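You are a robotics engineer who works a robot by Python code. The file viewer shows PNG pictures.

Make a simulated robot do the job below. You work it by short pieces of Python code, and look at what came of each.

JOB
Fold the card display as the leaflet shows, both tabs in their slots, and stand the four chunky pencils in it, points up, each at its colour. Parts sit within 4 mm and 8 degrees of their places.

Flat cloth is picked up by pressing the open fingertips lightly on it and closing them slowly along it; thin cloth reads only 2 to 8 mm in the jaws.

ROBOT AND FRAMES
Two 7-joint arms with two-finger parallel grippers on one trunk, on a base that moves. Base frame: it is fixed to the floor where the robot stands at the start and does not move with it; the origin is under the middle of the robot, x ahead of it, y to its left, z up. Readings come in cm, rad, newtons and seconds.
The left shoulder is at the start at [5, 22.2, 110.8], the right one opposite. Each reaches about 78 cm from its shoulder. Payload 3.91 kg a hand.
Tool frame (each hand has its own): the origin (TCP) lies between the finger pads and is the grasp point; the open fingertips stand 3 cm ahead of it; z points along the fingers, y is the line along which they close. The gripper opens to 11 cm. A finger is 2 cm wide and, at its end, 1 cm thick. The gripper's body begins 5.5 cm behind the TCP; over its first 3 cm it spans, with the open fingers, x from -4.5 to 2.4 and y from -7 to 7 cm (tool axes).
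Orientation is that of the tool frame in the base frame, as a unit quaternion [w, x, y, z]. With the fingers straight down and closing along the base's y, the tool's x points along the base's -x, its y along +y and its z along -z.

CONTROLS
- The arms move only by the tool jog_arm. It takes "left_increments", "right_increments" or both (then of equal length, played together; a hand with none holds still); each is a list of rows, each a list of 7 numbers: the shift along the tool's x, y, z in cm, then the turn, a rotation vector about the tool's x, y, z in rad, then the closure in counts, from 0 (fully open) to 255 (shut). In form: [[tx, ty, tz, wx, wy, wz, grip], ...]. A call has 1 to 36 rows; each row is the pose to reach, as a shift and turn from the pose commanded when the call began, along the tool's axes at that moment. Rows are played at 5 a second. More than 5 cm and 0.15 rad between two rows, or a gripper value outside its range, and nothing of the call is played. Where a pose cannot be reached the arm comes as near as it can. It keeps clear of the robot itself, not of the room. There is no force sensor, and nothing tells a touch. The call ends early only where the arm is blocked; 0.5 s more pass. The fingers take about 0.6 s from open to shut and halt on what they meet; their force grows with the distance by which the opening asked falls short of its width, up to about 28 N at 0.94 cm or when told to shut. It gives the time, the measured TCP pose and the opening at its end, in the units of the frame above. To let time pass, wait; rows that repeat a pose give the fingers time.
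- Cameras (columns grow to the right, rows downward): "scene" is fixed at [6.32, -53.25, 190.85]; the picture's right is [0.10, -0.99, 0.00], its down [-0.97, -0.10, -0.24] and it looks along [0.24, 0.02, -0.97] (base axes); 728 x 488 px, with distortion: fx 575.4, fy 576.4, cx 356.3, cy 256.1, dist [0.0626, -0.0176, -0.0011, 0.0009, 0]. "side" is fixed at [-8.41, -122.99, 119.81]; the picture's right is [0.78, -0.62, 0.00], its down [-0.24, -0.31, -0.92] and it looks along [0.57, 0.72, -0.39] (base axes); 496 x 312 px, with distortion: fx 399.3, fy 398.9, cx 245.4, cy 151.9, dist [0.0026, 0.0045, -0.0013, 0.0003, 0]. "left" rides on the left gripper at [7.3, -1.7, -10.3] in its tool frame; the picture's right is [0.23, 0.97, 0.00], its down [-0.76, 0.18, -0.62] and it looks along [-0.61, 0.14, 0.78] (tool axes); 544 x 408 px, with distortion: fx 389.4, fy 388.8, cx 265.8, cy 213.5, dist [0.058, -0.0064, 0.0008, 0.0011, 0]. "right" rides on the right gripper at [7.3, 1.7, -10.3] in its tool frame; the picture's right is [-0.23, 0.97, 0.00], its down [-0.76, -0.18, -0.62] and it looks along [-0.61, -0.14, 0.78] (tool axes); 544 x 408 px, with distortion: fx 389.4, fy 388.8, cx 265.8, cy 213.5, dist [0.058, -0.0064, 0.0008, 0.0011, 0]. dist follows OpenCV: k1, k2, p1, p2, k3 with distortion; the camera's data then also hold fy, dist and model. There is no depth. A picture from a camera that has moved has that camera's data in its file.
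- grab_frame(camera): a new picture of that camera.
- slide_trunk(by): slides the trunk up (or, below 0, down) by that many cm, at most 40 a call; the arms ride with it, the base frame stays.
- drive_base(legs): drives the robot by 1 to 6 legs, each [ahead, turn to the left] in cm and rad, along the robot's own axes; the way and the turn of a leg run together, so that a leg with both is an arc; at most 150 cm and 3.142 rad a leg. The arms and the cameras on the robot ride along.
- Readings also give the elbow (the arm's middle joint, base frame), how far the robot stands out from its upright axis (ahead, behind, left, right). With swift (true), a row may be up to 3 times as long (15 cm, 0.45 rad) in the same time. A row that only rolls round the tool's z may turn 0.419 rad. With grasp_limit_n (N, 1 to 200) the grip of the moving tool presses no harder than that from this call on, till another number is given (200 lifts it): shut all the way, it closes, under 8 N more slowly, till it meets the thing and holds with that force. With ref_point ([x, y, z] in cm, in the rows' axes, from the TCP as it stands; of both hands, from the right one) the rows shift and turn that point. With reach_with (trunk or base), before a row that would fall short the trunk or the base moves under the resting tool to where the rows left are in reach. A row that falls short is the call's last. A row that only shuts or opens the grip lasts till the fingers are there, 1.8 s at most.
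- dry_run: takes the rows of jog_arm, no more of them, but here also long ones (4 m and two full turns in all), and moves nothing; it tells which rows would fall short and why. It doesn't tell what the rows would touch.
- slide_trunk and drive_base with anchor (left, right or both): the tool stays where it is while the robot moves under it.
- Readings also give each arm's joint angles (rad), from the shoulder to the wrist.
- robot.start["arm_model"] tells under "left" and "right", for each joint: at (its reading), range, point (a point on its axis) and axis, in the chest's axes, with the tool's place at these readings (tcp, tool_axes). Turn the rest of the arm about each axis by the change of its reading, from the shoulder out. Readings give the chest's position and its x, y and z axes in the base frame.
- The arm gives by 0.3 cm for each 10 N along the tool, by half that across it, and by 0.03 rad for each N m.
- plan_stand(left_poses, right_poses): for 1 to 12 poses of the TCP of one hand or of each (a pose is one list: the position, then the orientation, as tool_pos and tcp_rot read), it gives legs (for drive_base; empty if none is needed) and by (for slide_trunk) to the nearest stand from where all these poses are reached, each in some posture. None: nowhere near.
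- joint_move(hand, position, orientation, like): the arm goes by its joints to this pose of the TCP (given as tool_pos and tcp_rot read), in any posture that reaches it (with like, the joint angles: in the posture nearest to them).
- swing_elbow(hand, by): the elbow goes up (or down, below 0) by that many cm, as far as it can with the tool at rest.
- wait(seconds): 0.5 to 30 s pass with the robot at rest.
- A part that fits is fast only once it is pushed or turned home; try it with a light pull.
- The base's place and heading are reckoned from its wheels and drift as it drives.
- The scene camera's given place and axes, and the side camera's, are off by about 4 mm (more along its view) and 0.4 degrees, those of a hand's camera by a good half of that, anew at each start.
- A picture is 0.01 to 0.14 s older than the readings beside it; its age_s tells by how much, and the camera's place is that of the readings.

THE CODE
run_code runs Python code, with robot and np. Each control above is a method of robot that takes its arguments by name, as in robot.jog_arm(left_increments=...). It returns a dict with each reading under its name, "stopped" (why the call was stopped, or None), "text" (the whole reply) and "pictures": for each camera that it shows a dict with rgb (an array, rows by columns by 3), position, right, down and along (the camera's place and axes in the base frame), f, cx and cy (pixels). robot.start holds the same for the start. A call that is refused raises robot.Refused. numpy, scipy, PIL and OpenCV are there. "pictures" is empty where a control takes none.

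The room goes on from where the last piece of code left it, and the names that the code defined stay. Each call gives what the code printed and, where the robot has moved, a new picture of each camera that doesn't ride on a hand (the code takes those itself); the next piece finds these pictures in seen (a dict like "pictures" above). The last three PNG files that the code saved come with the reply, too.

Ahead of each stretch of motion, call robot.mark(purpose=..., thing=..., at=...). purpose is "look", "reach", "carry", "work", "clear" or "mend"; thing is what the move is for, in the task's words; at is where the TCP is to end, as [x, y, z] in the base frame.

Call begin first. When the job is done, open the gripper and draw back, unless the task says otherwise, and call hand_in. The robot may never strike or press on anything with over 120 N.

Request:
begin()

```text
The code runs in /workdir/runs/start0.
time: 0.0
left_tool_pos: [46.25, -4.81, 105.56]
left_tcp_rot: [-0.001, 0.0, 1.0, 0.0]
left_grip_width: 10.98
left_joint angles: [1.672, -0.024, -1.218, 1.159, 1.524, -1.932, 1.194]
left_elbow: [34.47, 19.86, 114.47]
right_tool_pos: [30.93, -34.74, 108.89]
right_tcp_rot: [0.0, 0.001, 1.0, 0.001]
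right_grip_width: 11.01
right_joint angles: [-0.073, 1.897, 0.513, 2.063, -1.07, 1.775, -2.499]
right_elbow: [7.58, -50.05, 121.19]
trunk travel left (down, up): [-35.0, 13.2]
robot x, y, heading: [0.16, 0.1, -0.001]
stands out: [50.8, 29.3, 29.3, 57.2]
chest position: [0.01, -0.01, 110.79]
chest axes: [[1.0, 0.0, 0.0], [0.0, 1.0, 0.0], [0.0, 0.0, 1.0]]
at 0 s; pictures: scene, side
```

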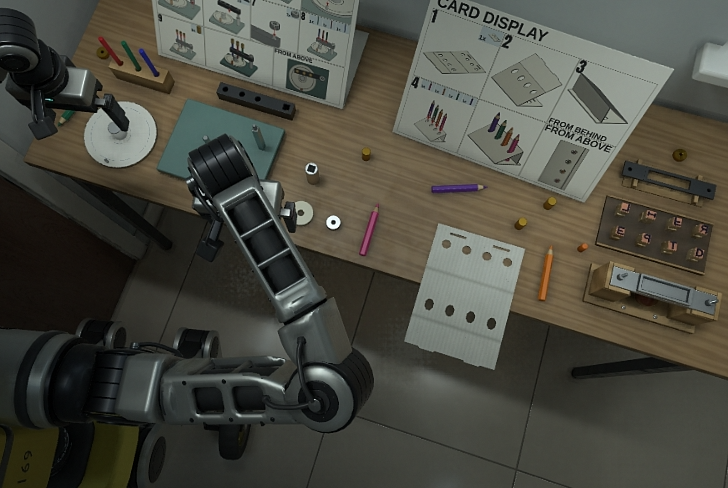

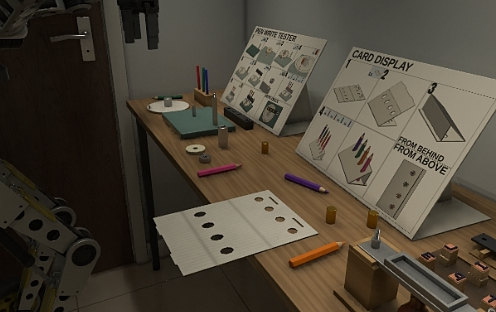

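```python
import cv2, os, json
from PIL import Image
print(robot.start.keys())
for k,v in robot.start.items():
    if k not in ('pictures','text'): print(k, v)
P=robot.start['pictures']
for n,p in P.items():
    print(n,{k:(v if k!='rgb' else v.shape) for k,v in p.items()})
def save(img,name,box=None,s=1,gain=None):
    a=img if box is None else img[box[1]:box[3],box[0]:box[2]]
    a=cv2.resize(a,None,fx=s,fy=s,interpolation=cv2.INTER_CUBIC)
    if gain: a=np.clip(255*(a/255.)**gain,0,255).astype(np.uint8)
    Image.fromarray(a).save(name)
save(P['scene']['rgb'],'a.png',(380,0,690,210),4,0.7)
save(P['scene']['rgb'],'b.png',(340,160,620,390),4,0.7)
save(P['side']['rgb'],'c.png',(140,30,496,312),3.5,0.7)
print(os.getcwd(), os.listdir('.'))
```

```text
dict_keys(['stopped', 'text', 'time', 'left_tool_pos', 'left_tcp_rot', 'left_grip_width', 'left_joint angles', 'left_elbow', 'right_tool_pos', 'right_tcp_rot', 'right_grip_width', 'right_joint angles', 'right_elbow', 'trunk travel left (down, up)', 'robot x, y, heading', 'stands out', 'chest position', 'chest axes', 'pictures', 'arm_model'])
stopped None
time 0.0
left_tool_pos [46.25, -4.81, 105.56]
left_tcp_rot [-0.001, 0.0, 1.0, 0.0]
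left_grip_width 10.98
left_joint angles [1.672, -0.024, -1.218, 1.159, 1.524, -1.932, 1.194]
left_elbow [34.47, 19.86, 114.47]
right_tool_pos [30.93, -34.74, 108.89]
right_tcp_rot [0.0, 0.001, 1.0, 0.001]
right_grip_width 11.01
right_joint angles [-0.073, 1.897, 0.513, 2.063, -1.07, 1.775, -2.499]
right_elbow [7.58, -50.05, 121.19]
trunk travel left (down, up) [-35.0, 13.2]
robot x, y, heading [0.16, 0.1, -0.001]
stands out [50.8, 29.3, 29.3, 57.2]
chest position [0.01, -0.01, 110.79]
chest axes [[1.0, 0.0, 0.0], [0.0, 1.0, 0.0], [0.0, 0.0, 1.0]]
arm_model {'left': {'at': [1.67115, -0.02426, -1.21807, 1.15872, 1.52367, -1.93208, 1.19328], 'range': [[-1.15192, 2.96706], [-0.40143, 2.56563], [-2.56563, 2.56563], [0.03491, 2.51327], [-2.86234, 2.86234], [-2.00713, 2.00713], [-3.00197, 3.00197]], 'point': [[5.0, 15.78, 0.0], [5.0, 22.22, 0.0], [13.88, 22.01, 0.89], [34.49, 19.63, 3.67], [39.54, 12.32, 6.83], [46.32, -4.71, 13.74], [46.31, -4.7, 8.24]], 'axis': [[0.0, -1.0, 0.0], [-0.1003, 0.0, 0.995], [-0.9947, 0.0242, -0.1002], [0.0858, -0.3453, -0.9346], [-0.3458, 0.8694, -0.3529], [-0.9293, -0.3693, 0.0008], [0.001, -0.0003, 1.0]], 'slides': [False, False, False, False, False, False, False], 'tcp': [46.3, -4.7, -5.26], 'tool_axes': [[-1.0, -0.0007, 0.001], [-0.0007, 1.0, 0.0003], [-0.001, 0.0003, -1.0]]}, 'right': {'at': [-0.07261, 1.89647, 0.5126, 2.06263, -1.06989, 1.77448, -2.49914], 'range': [[-1.15192, 2.96706], [-0.40143, 2.56563], [-2.56563, 2.56563], [0.03491, 2.51327], [-2.86234, 2.86234], [-2.00713, 2.00713], [-3.00197, 3.00197]], 'point': [[5.0, -15.78, 0.0], [5.0, -22.22, 0.0], [5.21, -30.68, 2.85], [7.5, -50.11, 10.3], [15.62, -46.23, 13.1], [30.99, -34.76, 17.06], [30.99, -34.76, 11.56]], 'axis': [[0.0, -1.0, 0.0], [-0.9974, 0.0, 0.0725], [0.0232, -0.9474, 0.3191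], [-0.4293, 0.2788, 0.859], [0.7849, 0.5858, 0.2022], [-0.5981, 0.8014, -0.0001], [0.0, -0.0001, -1.0]], 'slides': [False, False, False, False, False, False, False], 'tcp': [30.99, -34.76, -1.94], 'tool_axes': [[-1.0, 0.0012, 0.0], [0.0012, 1.0, -0.0001], [0.0, -0.0001, -1.0]]}}
scene {'position': array([  6.32, -53.25, 190.85]), 'right': array([ 0.1002, -0.995 ,  0.    ]), 'down': array([-0.9652, -0.0972, -0.2429]), 'along': array([ 0.2417,  0.0243, -0.97  ]), 'f': 575.4, 'cx': 356.3, 'cy': 256.1, 'fy': 576.4, 'dist': array([ 0.0626, -0.0176, -0.0011,  0.0009,  0.    ]), 'model': 'radial', 'age_s': 0.086, 'rgb': (488, 728, 3)}
right {'position': array([ 23.65, -32.91, 119.18]), 'right': array([ 0.2279,  0.9737, -0.0013]), 'down': array([ 0.762 , -0.1776,  0.6227]), 'along': array([ 0.6061, -0.1429, -0.7825]), 'f': 389.4, 'cx': 265.8, 'cy': 213.5, 'fy': 388.8, 'dist': array([ 0.058 , -0.0064,  0.0008,  0.0011,  0.    ]), 'model': 'radial', 'age_s': 0.023, 'rgb': (408, 544, 3)}
left {'position': array([ 38.92,  -6.34, 115.91]), 'right': array([-2.280e-01,  9.737e-01,  6.000e-04]), 'down': array([0.7628, 0.1783, 0.6216]), 'along': array([ 0.6051,  0.1422, -0.7833]), 'f': 389.4, 'cx': 265.8, 'cy': 213.5, 'fy': 388.8, 'dist': array([ 0.058 , -0.0064,  0.0008,  0.0011,  0.    ]), 'model': 'radial', 'age_s': 0.017, 'rgb': (408, 544, 3)}
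side {'position': array([  -8.41, -122.99,  119.81]), 'right': array([ 0.7823, -0.6229,  0.    ]), 'down': array([-0.2445, -0.3071, -0.9197]), 'along': array([ 0.5729,  0.7195, -0.3925]), 'f': 399.3, 'cx': 245.4, 'cy': 151.9, 'fy': 398.9, 'dist': array([ 0.0026,  0.0045, -0.0013,  0.0003,  0.    ]), 'model': 'radial', 'age_s': 0.081, 'rgb': (312, 496, 3)}
/workdir/runs/start0 ['now.json', '.link', '.new', 'a.png', '.mark', 'c.png', '.shown', 'printed.txt', 'pics', 'b.png']
at 0 s; pictures: a.png, b.png, c.png
```

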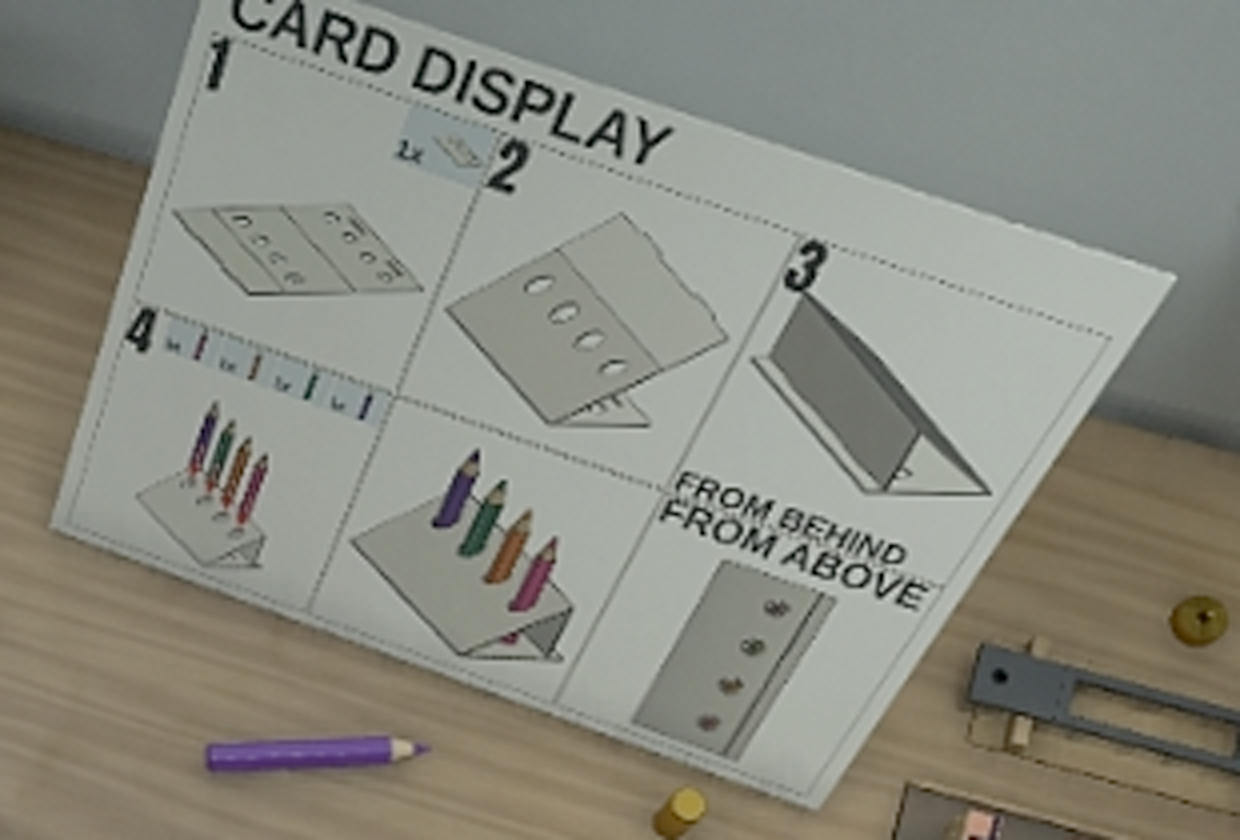

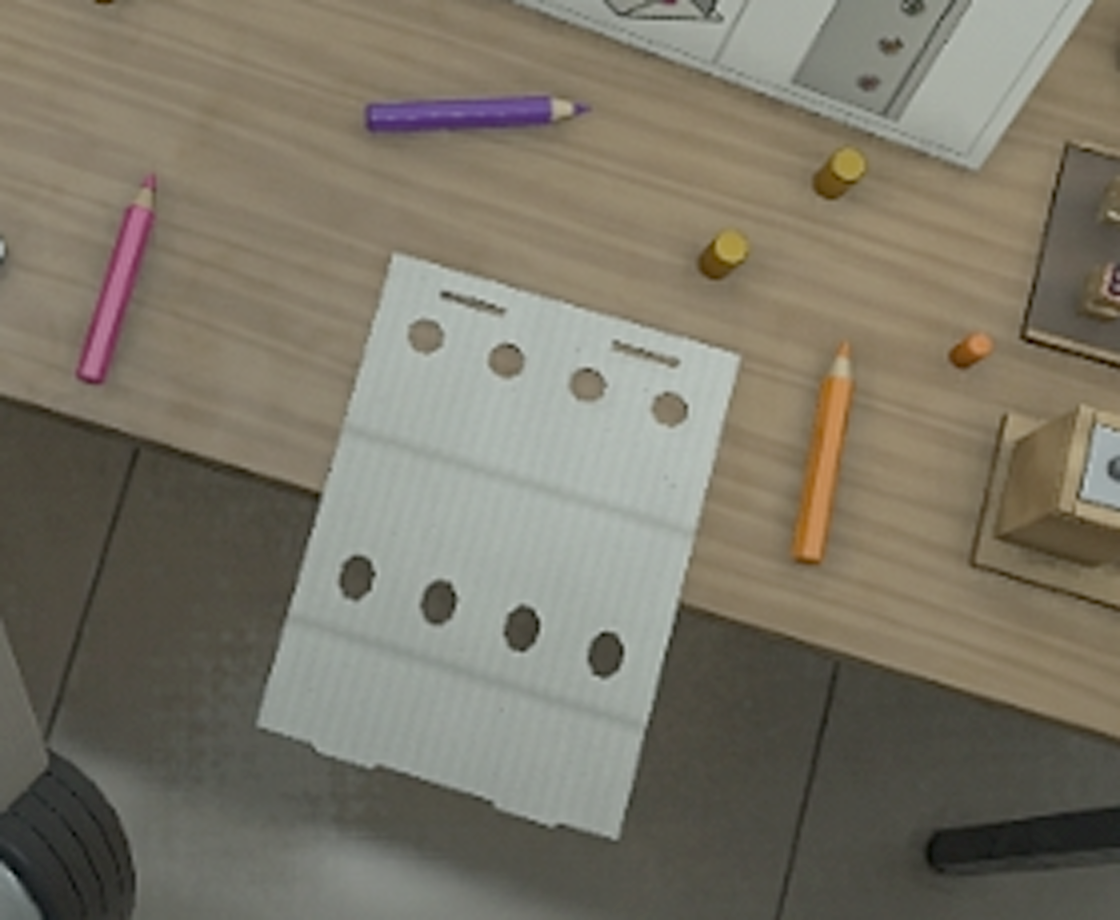

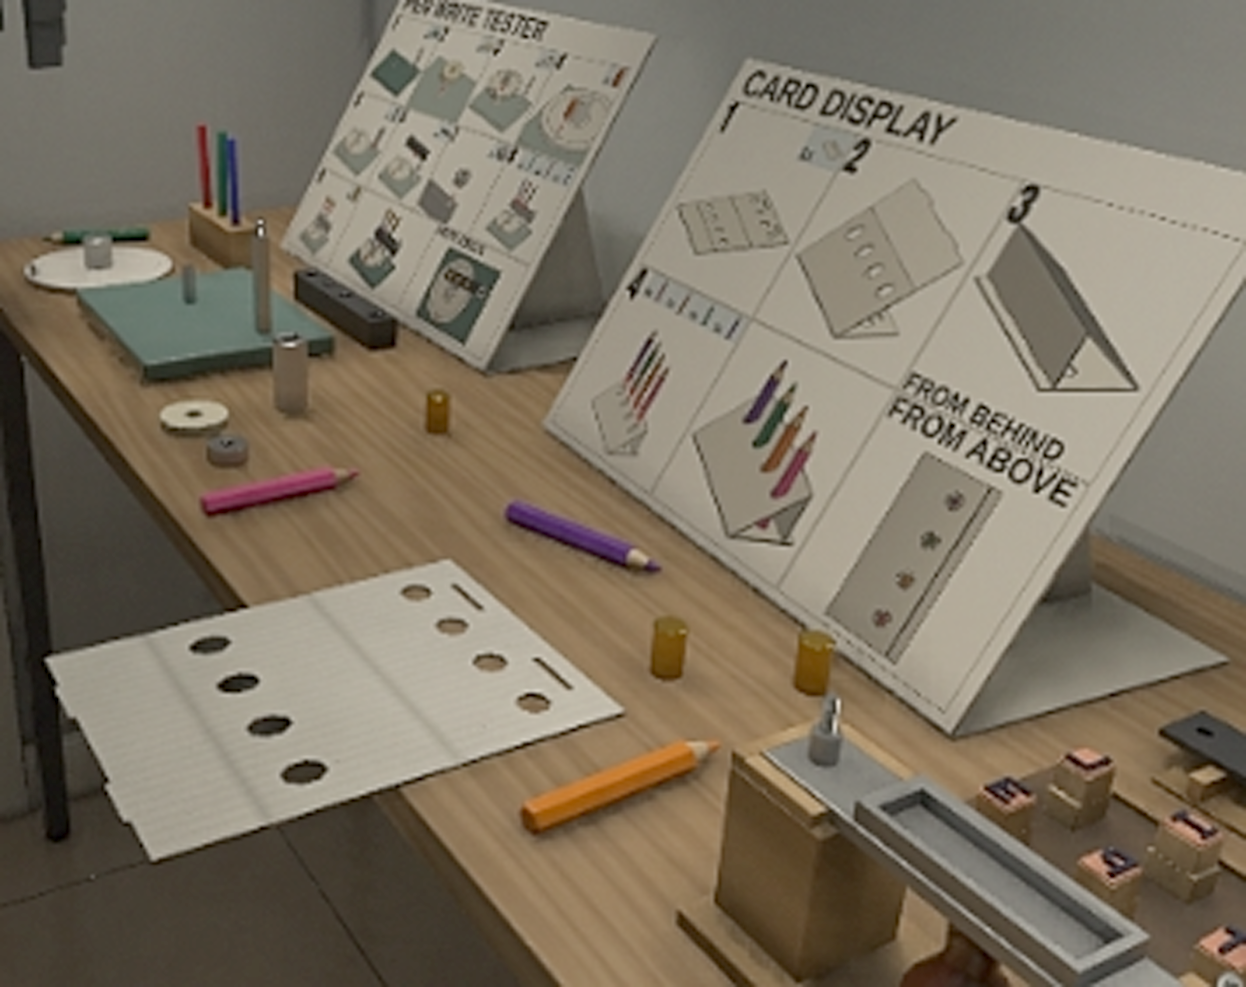

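```python
save(P['left']['rgb'],'a.png',None,2,0.7)
save(P['right']['rgb'],'b.png',None,2,0.7)
save(P['scene']['rgb'],'c.png',(0,0,300,260),4,0.7)
print(os.listdir('pics'))
print([m for m in dir(robot) if not m.startswith('_')])
```

```text
['001_scene.png', '000_scene.png', '000_left.json', '000_left.png', '000_scene.json', '001_side.png', '001_side.json', '000_right.png', '000_side.json', '001_scene.json', '000_right.json', '000_side.png']
['Refused', 'start']
at 0 s; pictures: a.png, b.png, c.png
```

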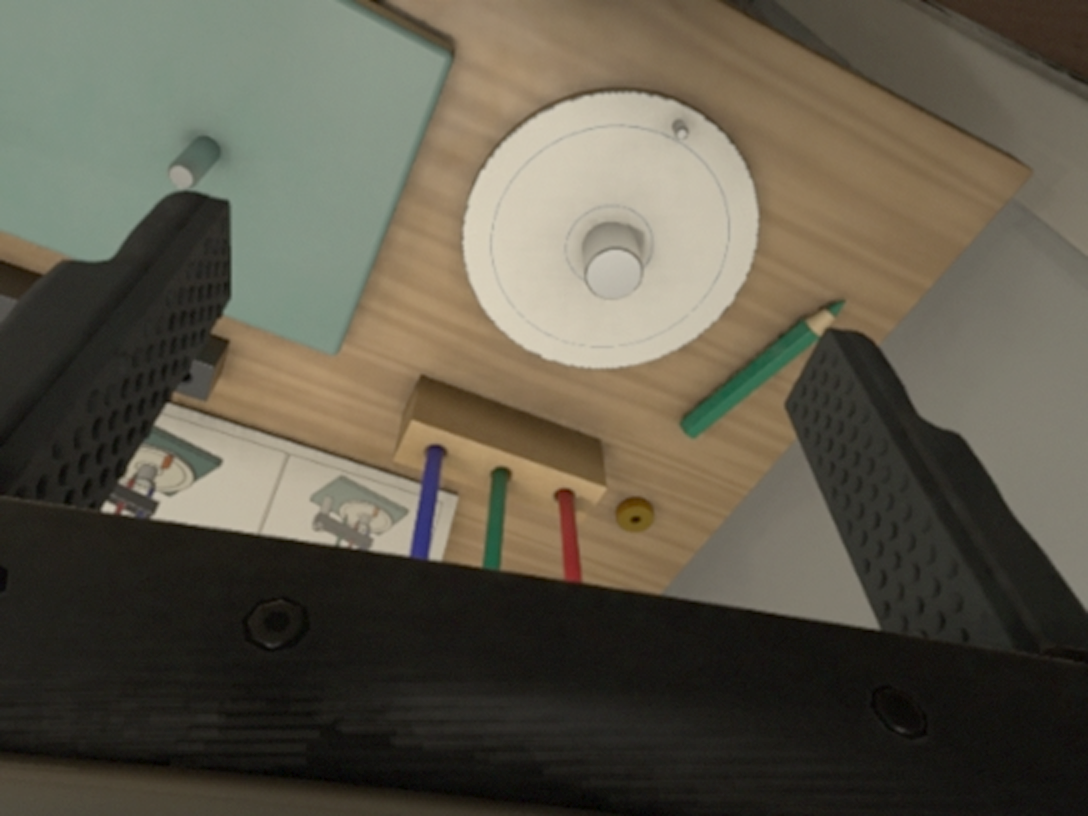

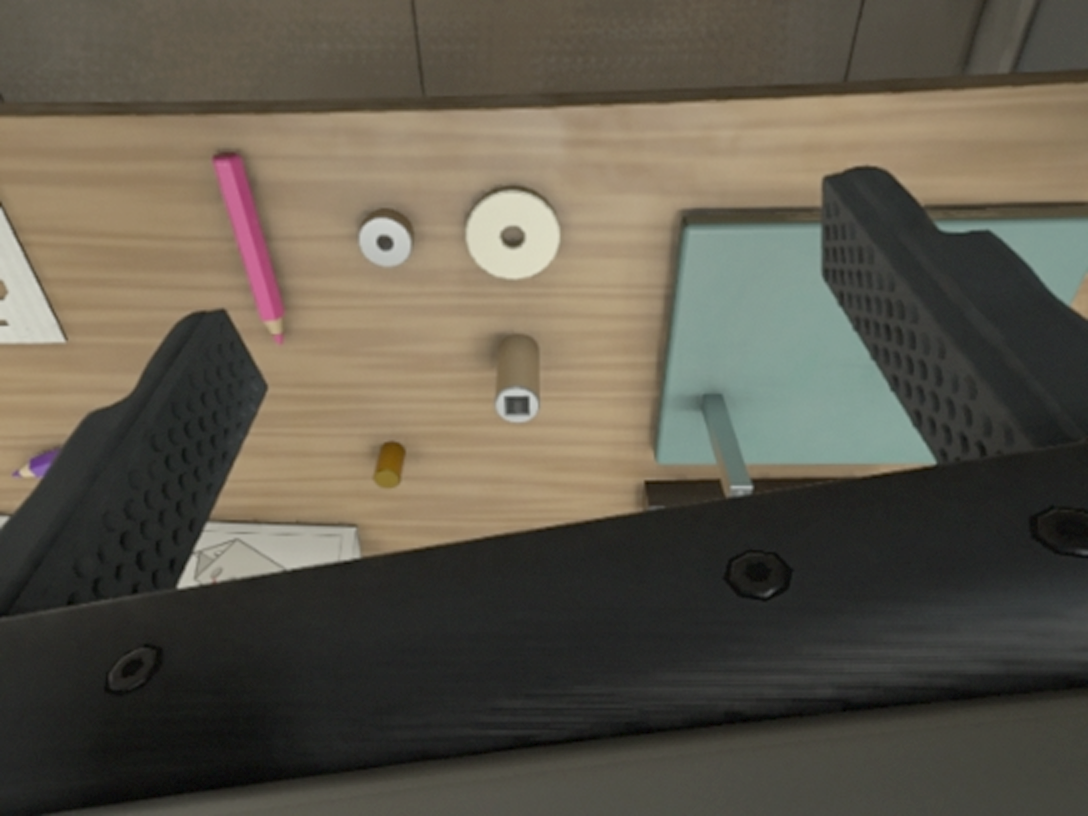

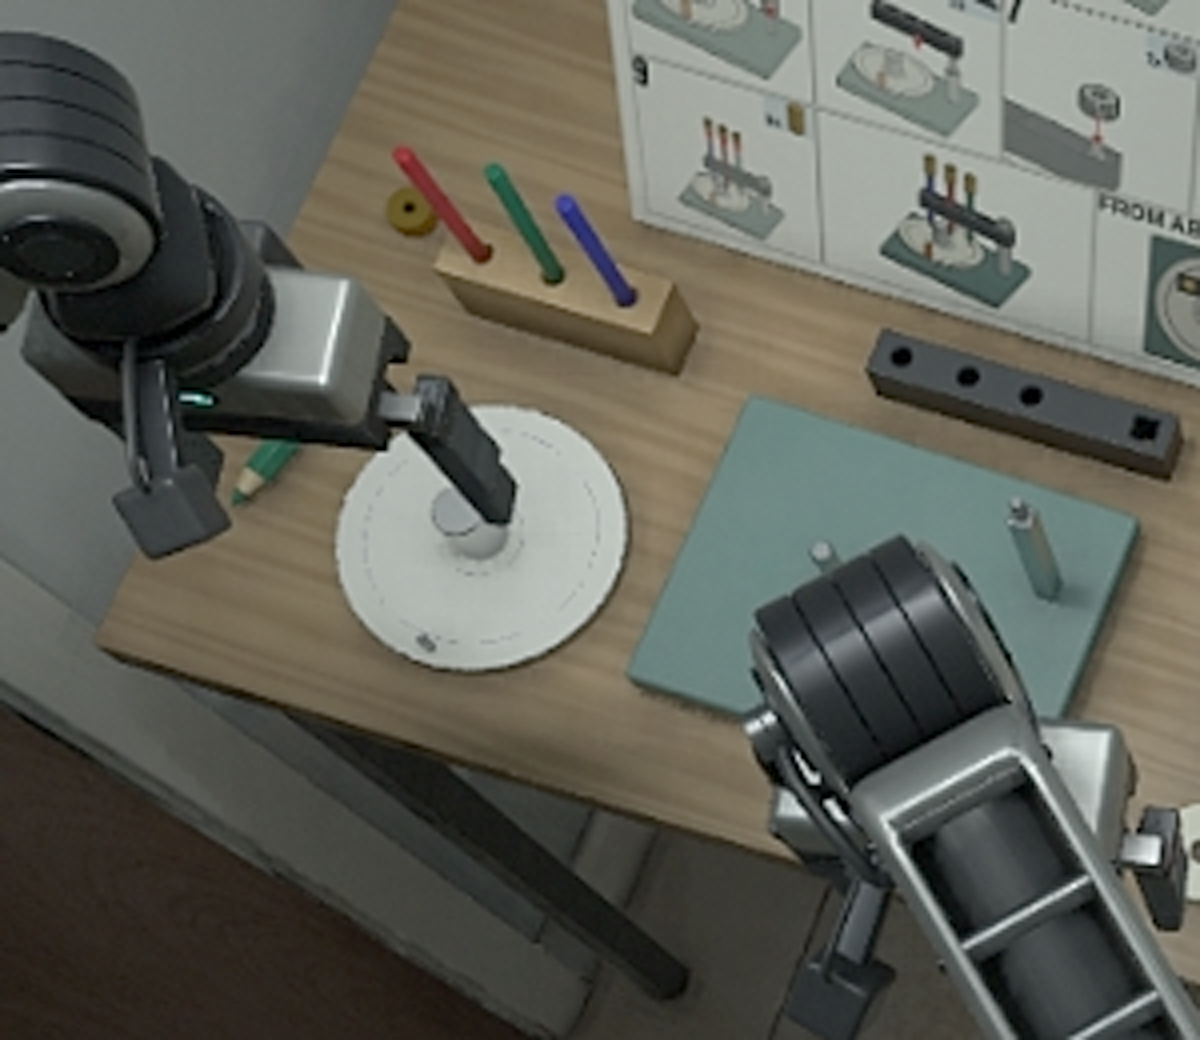

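```python
from scipy.spatial.transform import Rotation as Rot
from scipy.optimize import least_squares
np.set_printoptions(precision=3,suppress=True,linewidth=160)
def K_(p): return np.array([[p['f'],0,p['cx']],[0,p.get('fy',p['f']),p['cy']],[0,0,1.]])
def Rc(p): return np.array([p['right'],p['down'],p['along']],float)
def ray(p,uv):
    x=cv2.undistortPoints(np.array([[uv]],float),K_(p),np.array(p['dist'],float))[0,0]
    d=Rc(p).T@np.array([x[0],x[1],1.]); return np.array(p['position'],float),d/np.linalg.norm(d)
def onz(p,uv,z):
    o,d=ray(p,uv); return o+d*(z-o[2])/d[2]
def proj(p,X):
    X=np.atleast_2d(np.array(X,float)); c=(X-p['position'])@Rc(p).T
    return cv2.projectPoints(c,np.zeros(3),np.zeros(3),K_(p),np.array(p['dist'],float))[0][:,0]
def tri(obs):
    A=np.zeros((3,3));b=np.zeros(3);R=[]
    for p,uv in obs:
        o,d=ray(p,uv);M=np.eye(3)-np.outer(d,d);A+=M;b+=M@o;R.append((o,M))
    X=np.linalg.solve(A,b);return X,[round(float(np.linalg.norm(M@(X-o))),2) for o,M in R]
sc,sd,L0,R0=P['scene'],P['side'],P['left'],P['right']
def B(u,v): return (340+(u+.5)/4-.5,160+(v+.5)/4-.5)
def C(u,v): return (140+(u+.5)/3.5-.5,30+(v+.5)/3.5-.5)
def H(u,v): return ((u+.5)/2-.5,(v+.5)/2-.5)
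pts={'farL':[(sc,B(394,253)),(sd,C(448,560)),(R0,H(66,342))],
'farR':[(sc,B(741,356)),(sd,C(624,712))],
'nearL':[(sc,B(258,724)),(sd,C(46,659))],
'nearR':[(sc,B(618,839)),(sd,C(153,860))],
'h1':[(sc,B(425,336)),(sd,C(416,593))],'h2':[(sc,B(506,360)),(sd,C(452,626))],'h3':[(sc,B(587,384)),(sd,C(490,662))],'h4':[(sc,B(669,409)),(sd,C(533,703))],
'e1':[(sc,B(357,577)),(sd,C(209,645))],'e2':[(sc,B(438,602)),(sd,C(238,683))],'e3':[(sc,B(521,628)),(sd,C(269,725))],'e4':[(sc,B(605,654)),(sd,C(304,772))],
'pinktip':[(sc,B(152,175)),(sd,C(359,474)),(R0,H(280,345))],
'purptip':[(sc,B(591,108)),(sd,C(661,569)),(R0,H(12,476))],
'ortip':[(sc,B(845,341)),(sd,C(721,745))],
'grtip':[(sc,(234/4,503/4)),(L0,H(845,300))],
'corner':[(sc,(97/4,640/4)),(L0,H(1030,170))],
}
T={}
for k,o in pts.items():
    X,r=tri(o);T[k]=X;print(k,X,r)
```

```text
farL [ 42.702 -66.399  78.405] [0.24, 0.08, 0.31]
farR [ 39.292 -84.011  78.25 ] [0.01, 0.01]
nearL [ 18.343 -61.308  78.466] [0.13, 0.13]
nearR [ 14.714 -78.822  78.303] [0.12, 0.12]
h1 [ 38.726 -68.185  78.353] [0.02, 0.02]
h2 [ 37.889 -72.316  78.356] [0.01, 0.01]
h3 [ 37.035 -76.401  78.354] [0.03, 0.03]
h4 [ 36.19  -80.542  78.267] [0.01, 0.01]
e1 [ 26.026 -65.587  78.454] [0.1, 0.1]
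e2 [ 25.228 -69.635  78.386] [0.08, 0.08]
e3 [ 24.37  -73.74   78.359] [0.07, 0.07]
e4 [ 23.536 -77.871  78.293] [0.07, 0.07]
pinktip [ 45.558 -53.778  78.796] [0.21, 0.14, 0.33]
purptip [ 51.355 -75.892  78.833] [0.22, 0.14, 0.34]
ortip [ 40.56  -89.094  78.492] [0.04, 0.04]
grtip [60.871 21.466 66.847] [0.24, 0.24]
corner [46.421 17.471 81.939] [0.02, 0.02]
at 0 s; pictures: none, as the robot has not moved
```

```python
def grab(c,n=1):
    ps=[robot.grab_frame(camera=c)['pictures'][c] for i in range(n)]
    p=dict(ps[-1]); p['rgb']=np.mean([q['rgb'] for q in ps],0).round().astype(np.uint8); return p
sc=grab('scene',8); sd=grab('side',8)
def rect(p,O,U,V,w,h,s=30,gain=0.8):
    # image of plane: O + u*U + v*V, u in 0..w to right, v in 0..h downwards
    uu,vv=np.meshgrid((np.arange(int(w*s))+.5)/s,(np.arange(int(h*s))+.5)/s)
    X=np.array(O)+uu[...,None]*np.array(U)+vv[...,None]*np.array(V)
    c=(X-p['position'])@Rc(p).T; x=c[...,0]/c[...,2];y=c[...,1]/c[...,2]
    k1,k2,p1,p2,k3=p['dist'];r2=x*x+y*y;g=1+k1*r2+k2*r2*r2
    xd=x*g+2*p1*x*y+p2*(r2+2*x*x);yd=y*g+p1*(r2+2*y*y)+2*p2*x*y
    a=cv2.remap(p['rgb'],(p['f']*xd+p['cx']).astype(np.float32),(p['fy']*yd+p['cy']).astype(np.float32),cv2.INTER_CUBIC)
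    return np.clip(255*(a/255.)**gain,0,255).astype(np.uint8)
def A(u,v): return (380+(u+.5)/4-.5,(v+.5)/4-.5)
bl,r1=tri([(sc,A(50,526)),(sd,C(544,427))]);br,r2=tri([(sc,A(820,808)),(sd,C(955,735))])
n1,r3=tri([(sc,A(806,265)),(sd,C(1022,203))])
print(bl,br,n1,r1,r2,r3)
U=(br-bl)/np.linalg.norm(br-bl); V=n1-bl; V-=U*(V@U); V/=np.linalg.norm(V); print(U,V,np.linalg.norm(br-bl))
LO=bl+V*32-U*1; LU=U; LV=-V
Image.fromarray(rect(sc,LO,LU,LV,44,33,32)).save('a.png')
Image.fromarray(rect(sd,LO,LU,LV,44,33,32)).save('b.png')
```

```text
[ 62.236 -55.273  78.483] [ 50.439 -95.71   78.373] [ 66.247 -86.275 101.006] [0.03, 0.03] [0.07, 0.07] [0.12, 0.12]
[-0.28  -0.96  -0.003] [ 0.465 -0.138  0.874] 42.1234550752579
at 0 s; pictures: a.png, b.png
```

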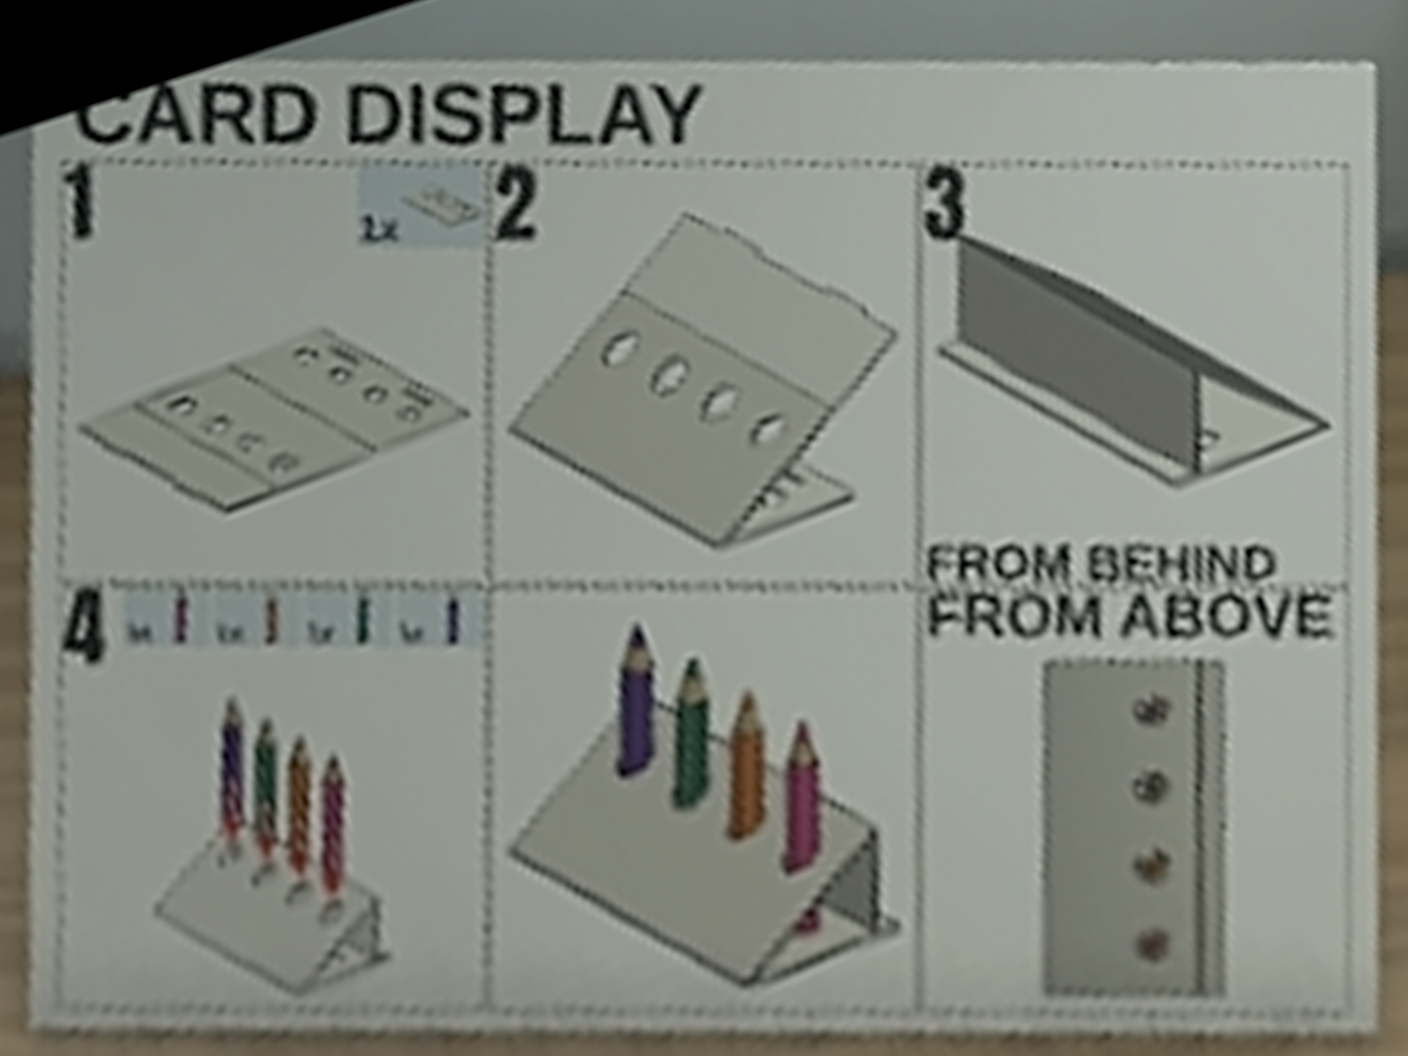

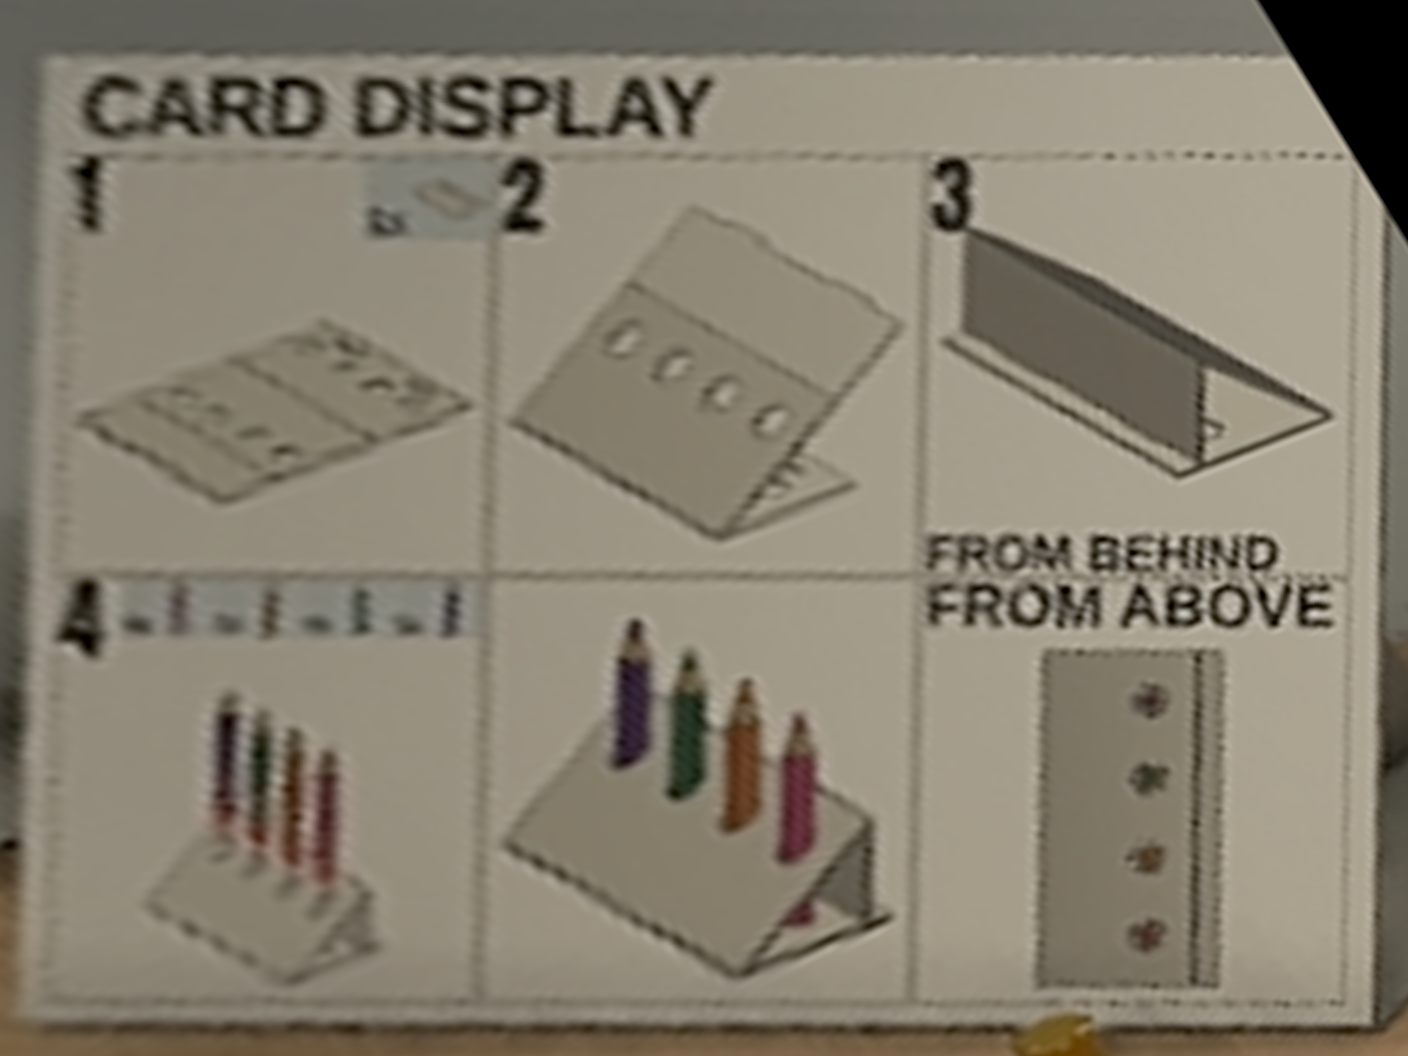

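```python
ex=(T['farL']+T['farR']-T['nearL']-T['nearR']);ex[2]=0;ex/=np.linalg.norm(ex)
ey=np.cross([0,0,1],ex); ez=np.array([0,0,1.])
print(ex,ey,np.degrees(np.arctan2(ex[1],ex[0])))
O=(T['farL']+T['farR'])/2; O[2]=78.35
def grid(a,s,step=1):
    a=a.copy()
    for i in range(0,a.shape[1],int(s*step)): a[:6 if (i//s)%5 else 14,i]=(255,0,0)
    for i in range(0,a.shape[0],int(s*step)): a[i,:6 if (i//s)%5 else 14]=(255,0,0)
    return a
Image.fromarray(grid(rect(sc,O+ex*3+ey*15,-ey,-ex,30,30,40),40)).save('a.png')
Image.fromarray(grid(rect(sd,O+ex*3+ey*15,-ey,-ex,30,30,40),40)).save('b.png')
Image.fromarray(grid(rect(sc,O+ex*45+ey*95-ez*.2,-ey,-ex,150,90,10),10,5)).save('c.png')
print(O)
```

```text
[ 0.979 -0.206  0.   ] [ 0.206  0.979 -0.   ] -11.8630059893069
[ 40.997 -75.205  78.35 ]
at 0 s; pictures: a.png, b.png, c.png
```

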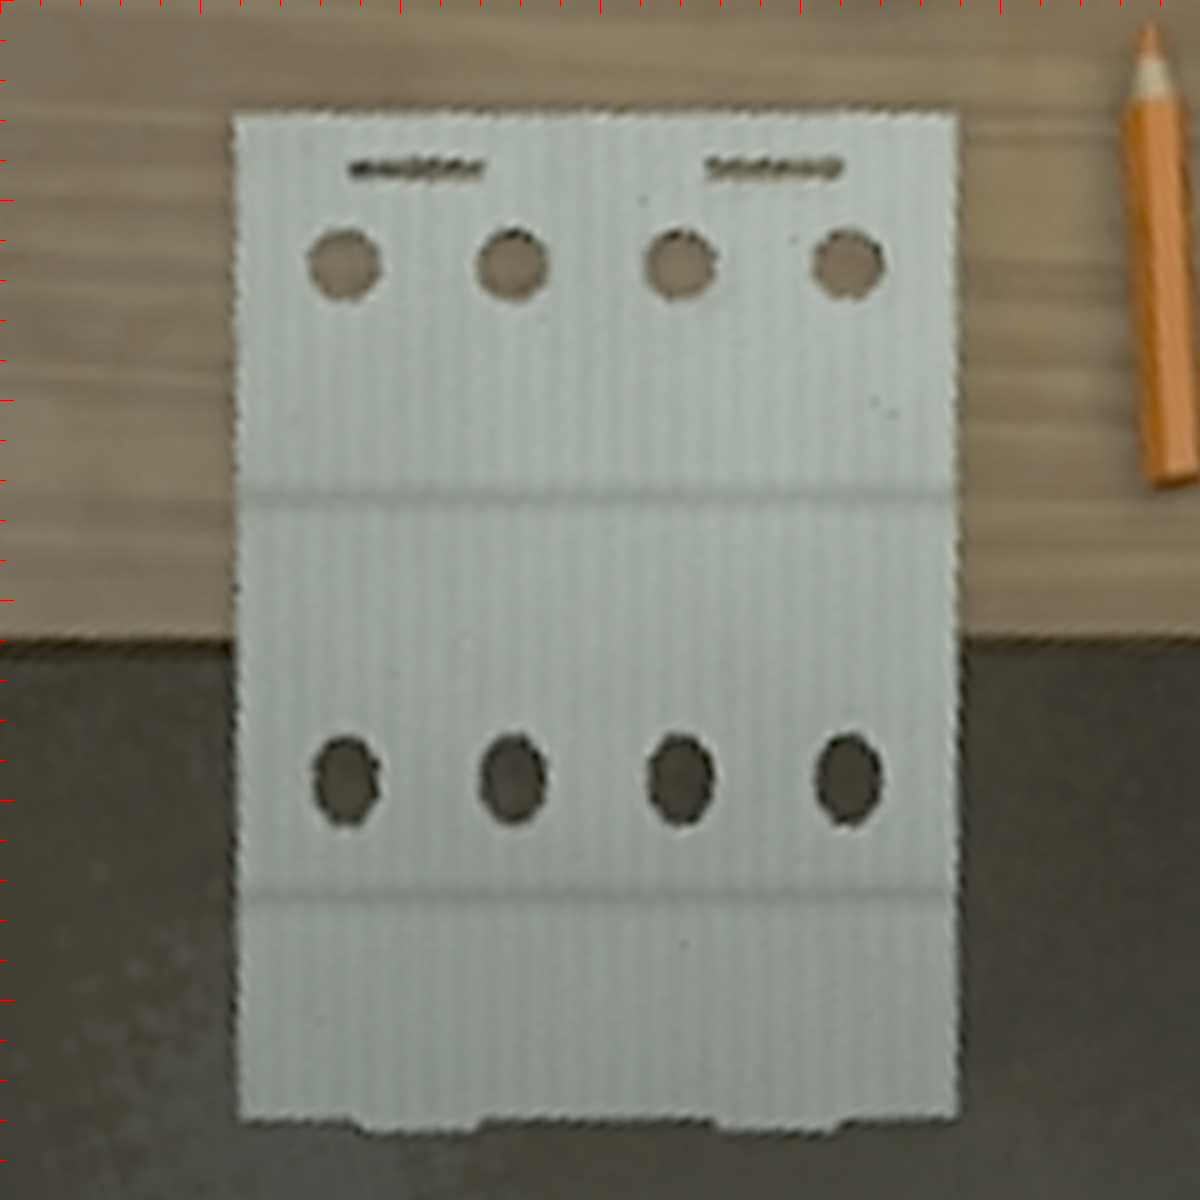

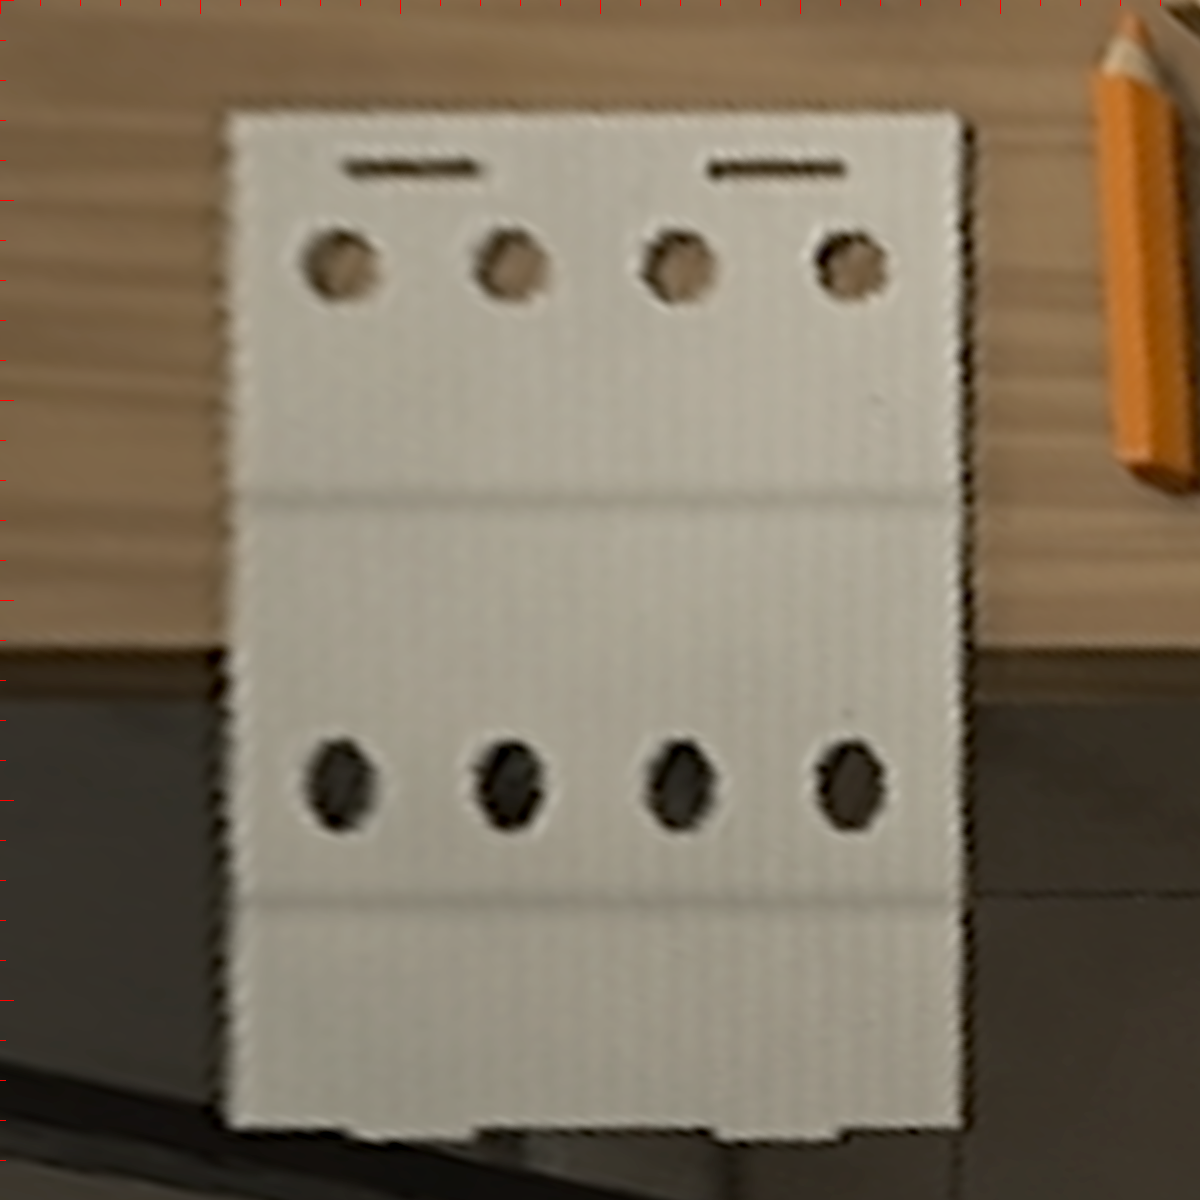

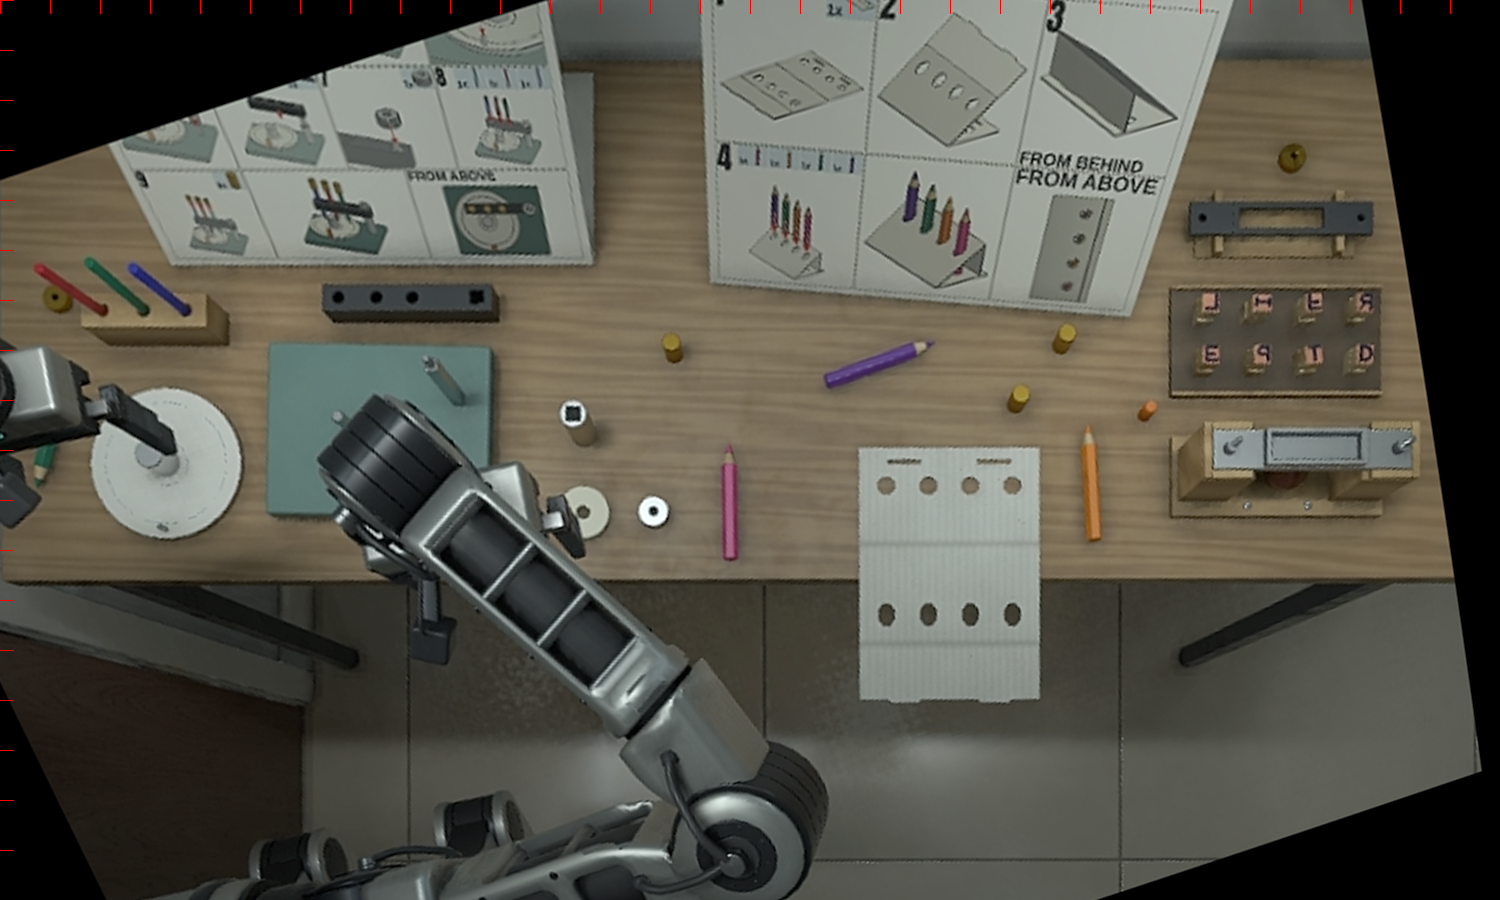

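```python
ZT=78.05
C0=O-ex*9.43+ey*0.09; C0[2]=ZT
RT=np.array([ex,ey,ez]).T
def toT(X): return (np.array(X,float)-C0)@RT
def toB(x): return C0+RT@np.array(x,float)
L0=grab('left',4);R0=grab('right',4)
print('robot',toT([0,0,0]))
print('green tip',toT(onz(L0,H(845,300),ZT+.7)),toT(onz(sc,(234/4,503/4),ZT+.7)),'end',toT(onz(L0,H(688,428),ZT+.7)))
print('corner',toT(onz(L0,H(1030,170),ZT)),toT(onz(sc,(97/4,640/4),ZT)),'left edge',toT(onz(L0,H(665,594),ZT)))
print('pink',toT(onz(R0,H(280,345),ZT+.7)),toT(onz(R0,H(227,157),ZT+.7)),toT(onz(sc,B(152,175),ZT+.7)),toT(onz(sc,B(91,378),ZT+.7)))
print('purple',toT(onz(sc,B(591,108),ZT+.7)),toT(onz(sc,B(367,118),ZT+.7)))
print('orange',toT(onz(sc,B(845,341),ZT+.7)),toT(onz(sc,B(807,560),ZT+.7)))
Image.fromarray(grid(rect(sc,toB([60,130,-ZT]),-ey,-ex,200,150,6,0.5),6,10)).save('a.png')
save(sd['rgb'],'b.png',(0,0,250,312),3.5,0.5)
save(sc['rgb'],'c.png',(0,200,400,488),3,0.55)
```

```text
robot [-46.151  65.081 -78.05 ]
green tip [ 4.995 90.823  0.7  ] [ 5.58  90.608  0.7  ] end [15.974 87.982  0.7  ]
corner [-4.031 94.588  0.   ] [-3.435 94.468  0.   ] left edge [30.607 95.26   0.   ]
pink [ 9.156 21.744  0.7  ] [-2.231 21.657  0.7  ] [ 9.684 21.956  0.7  ] [-1.502 21.718  0.7  ]
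purple [19.948  1.473  0.7  ] [15.979 12.297  0.7  ]
orange [ 11.722 -13.686   0.7  ] [  0.329 -14.426   0.7  ]
at 0 s; pictures: a.png, b.png, c.png
```

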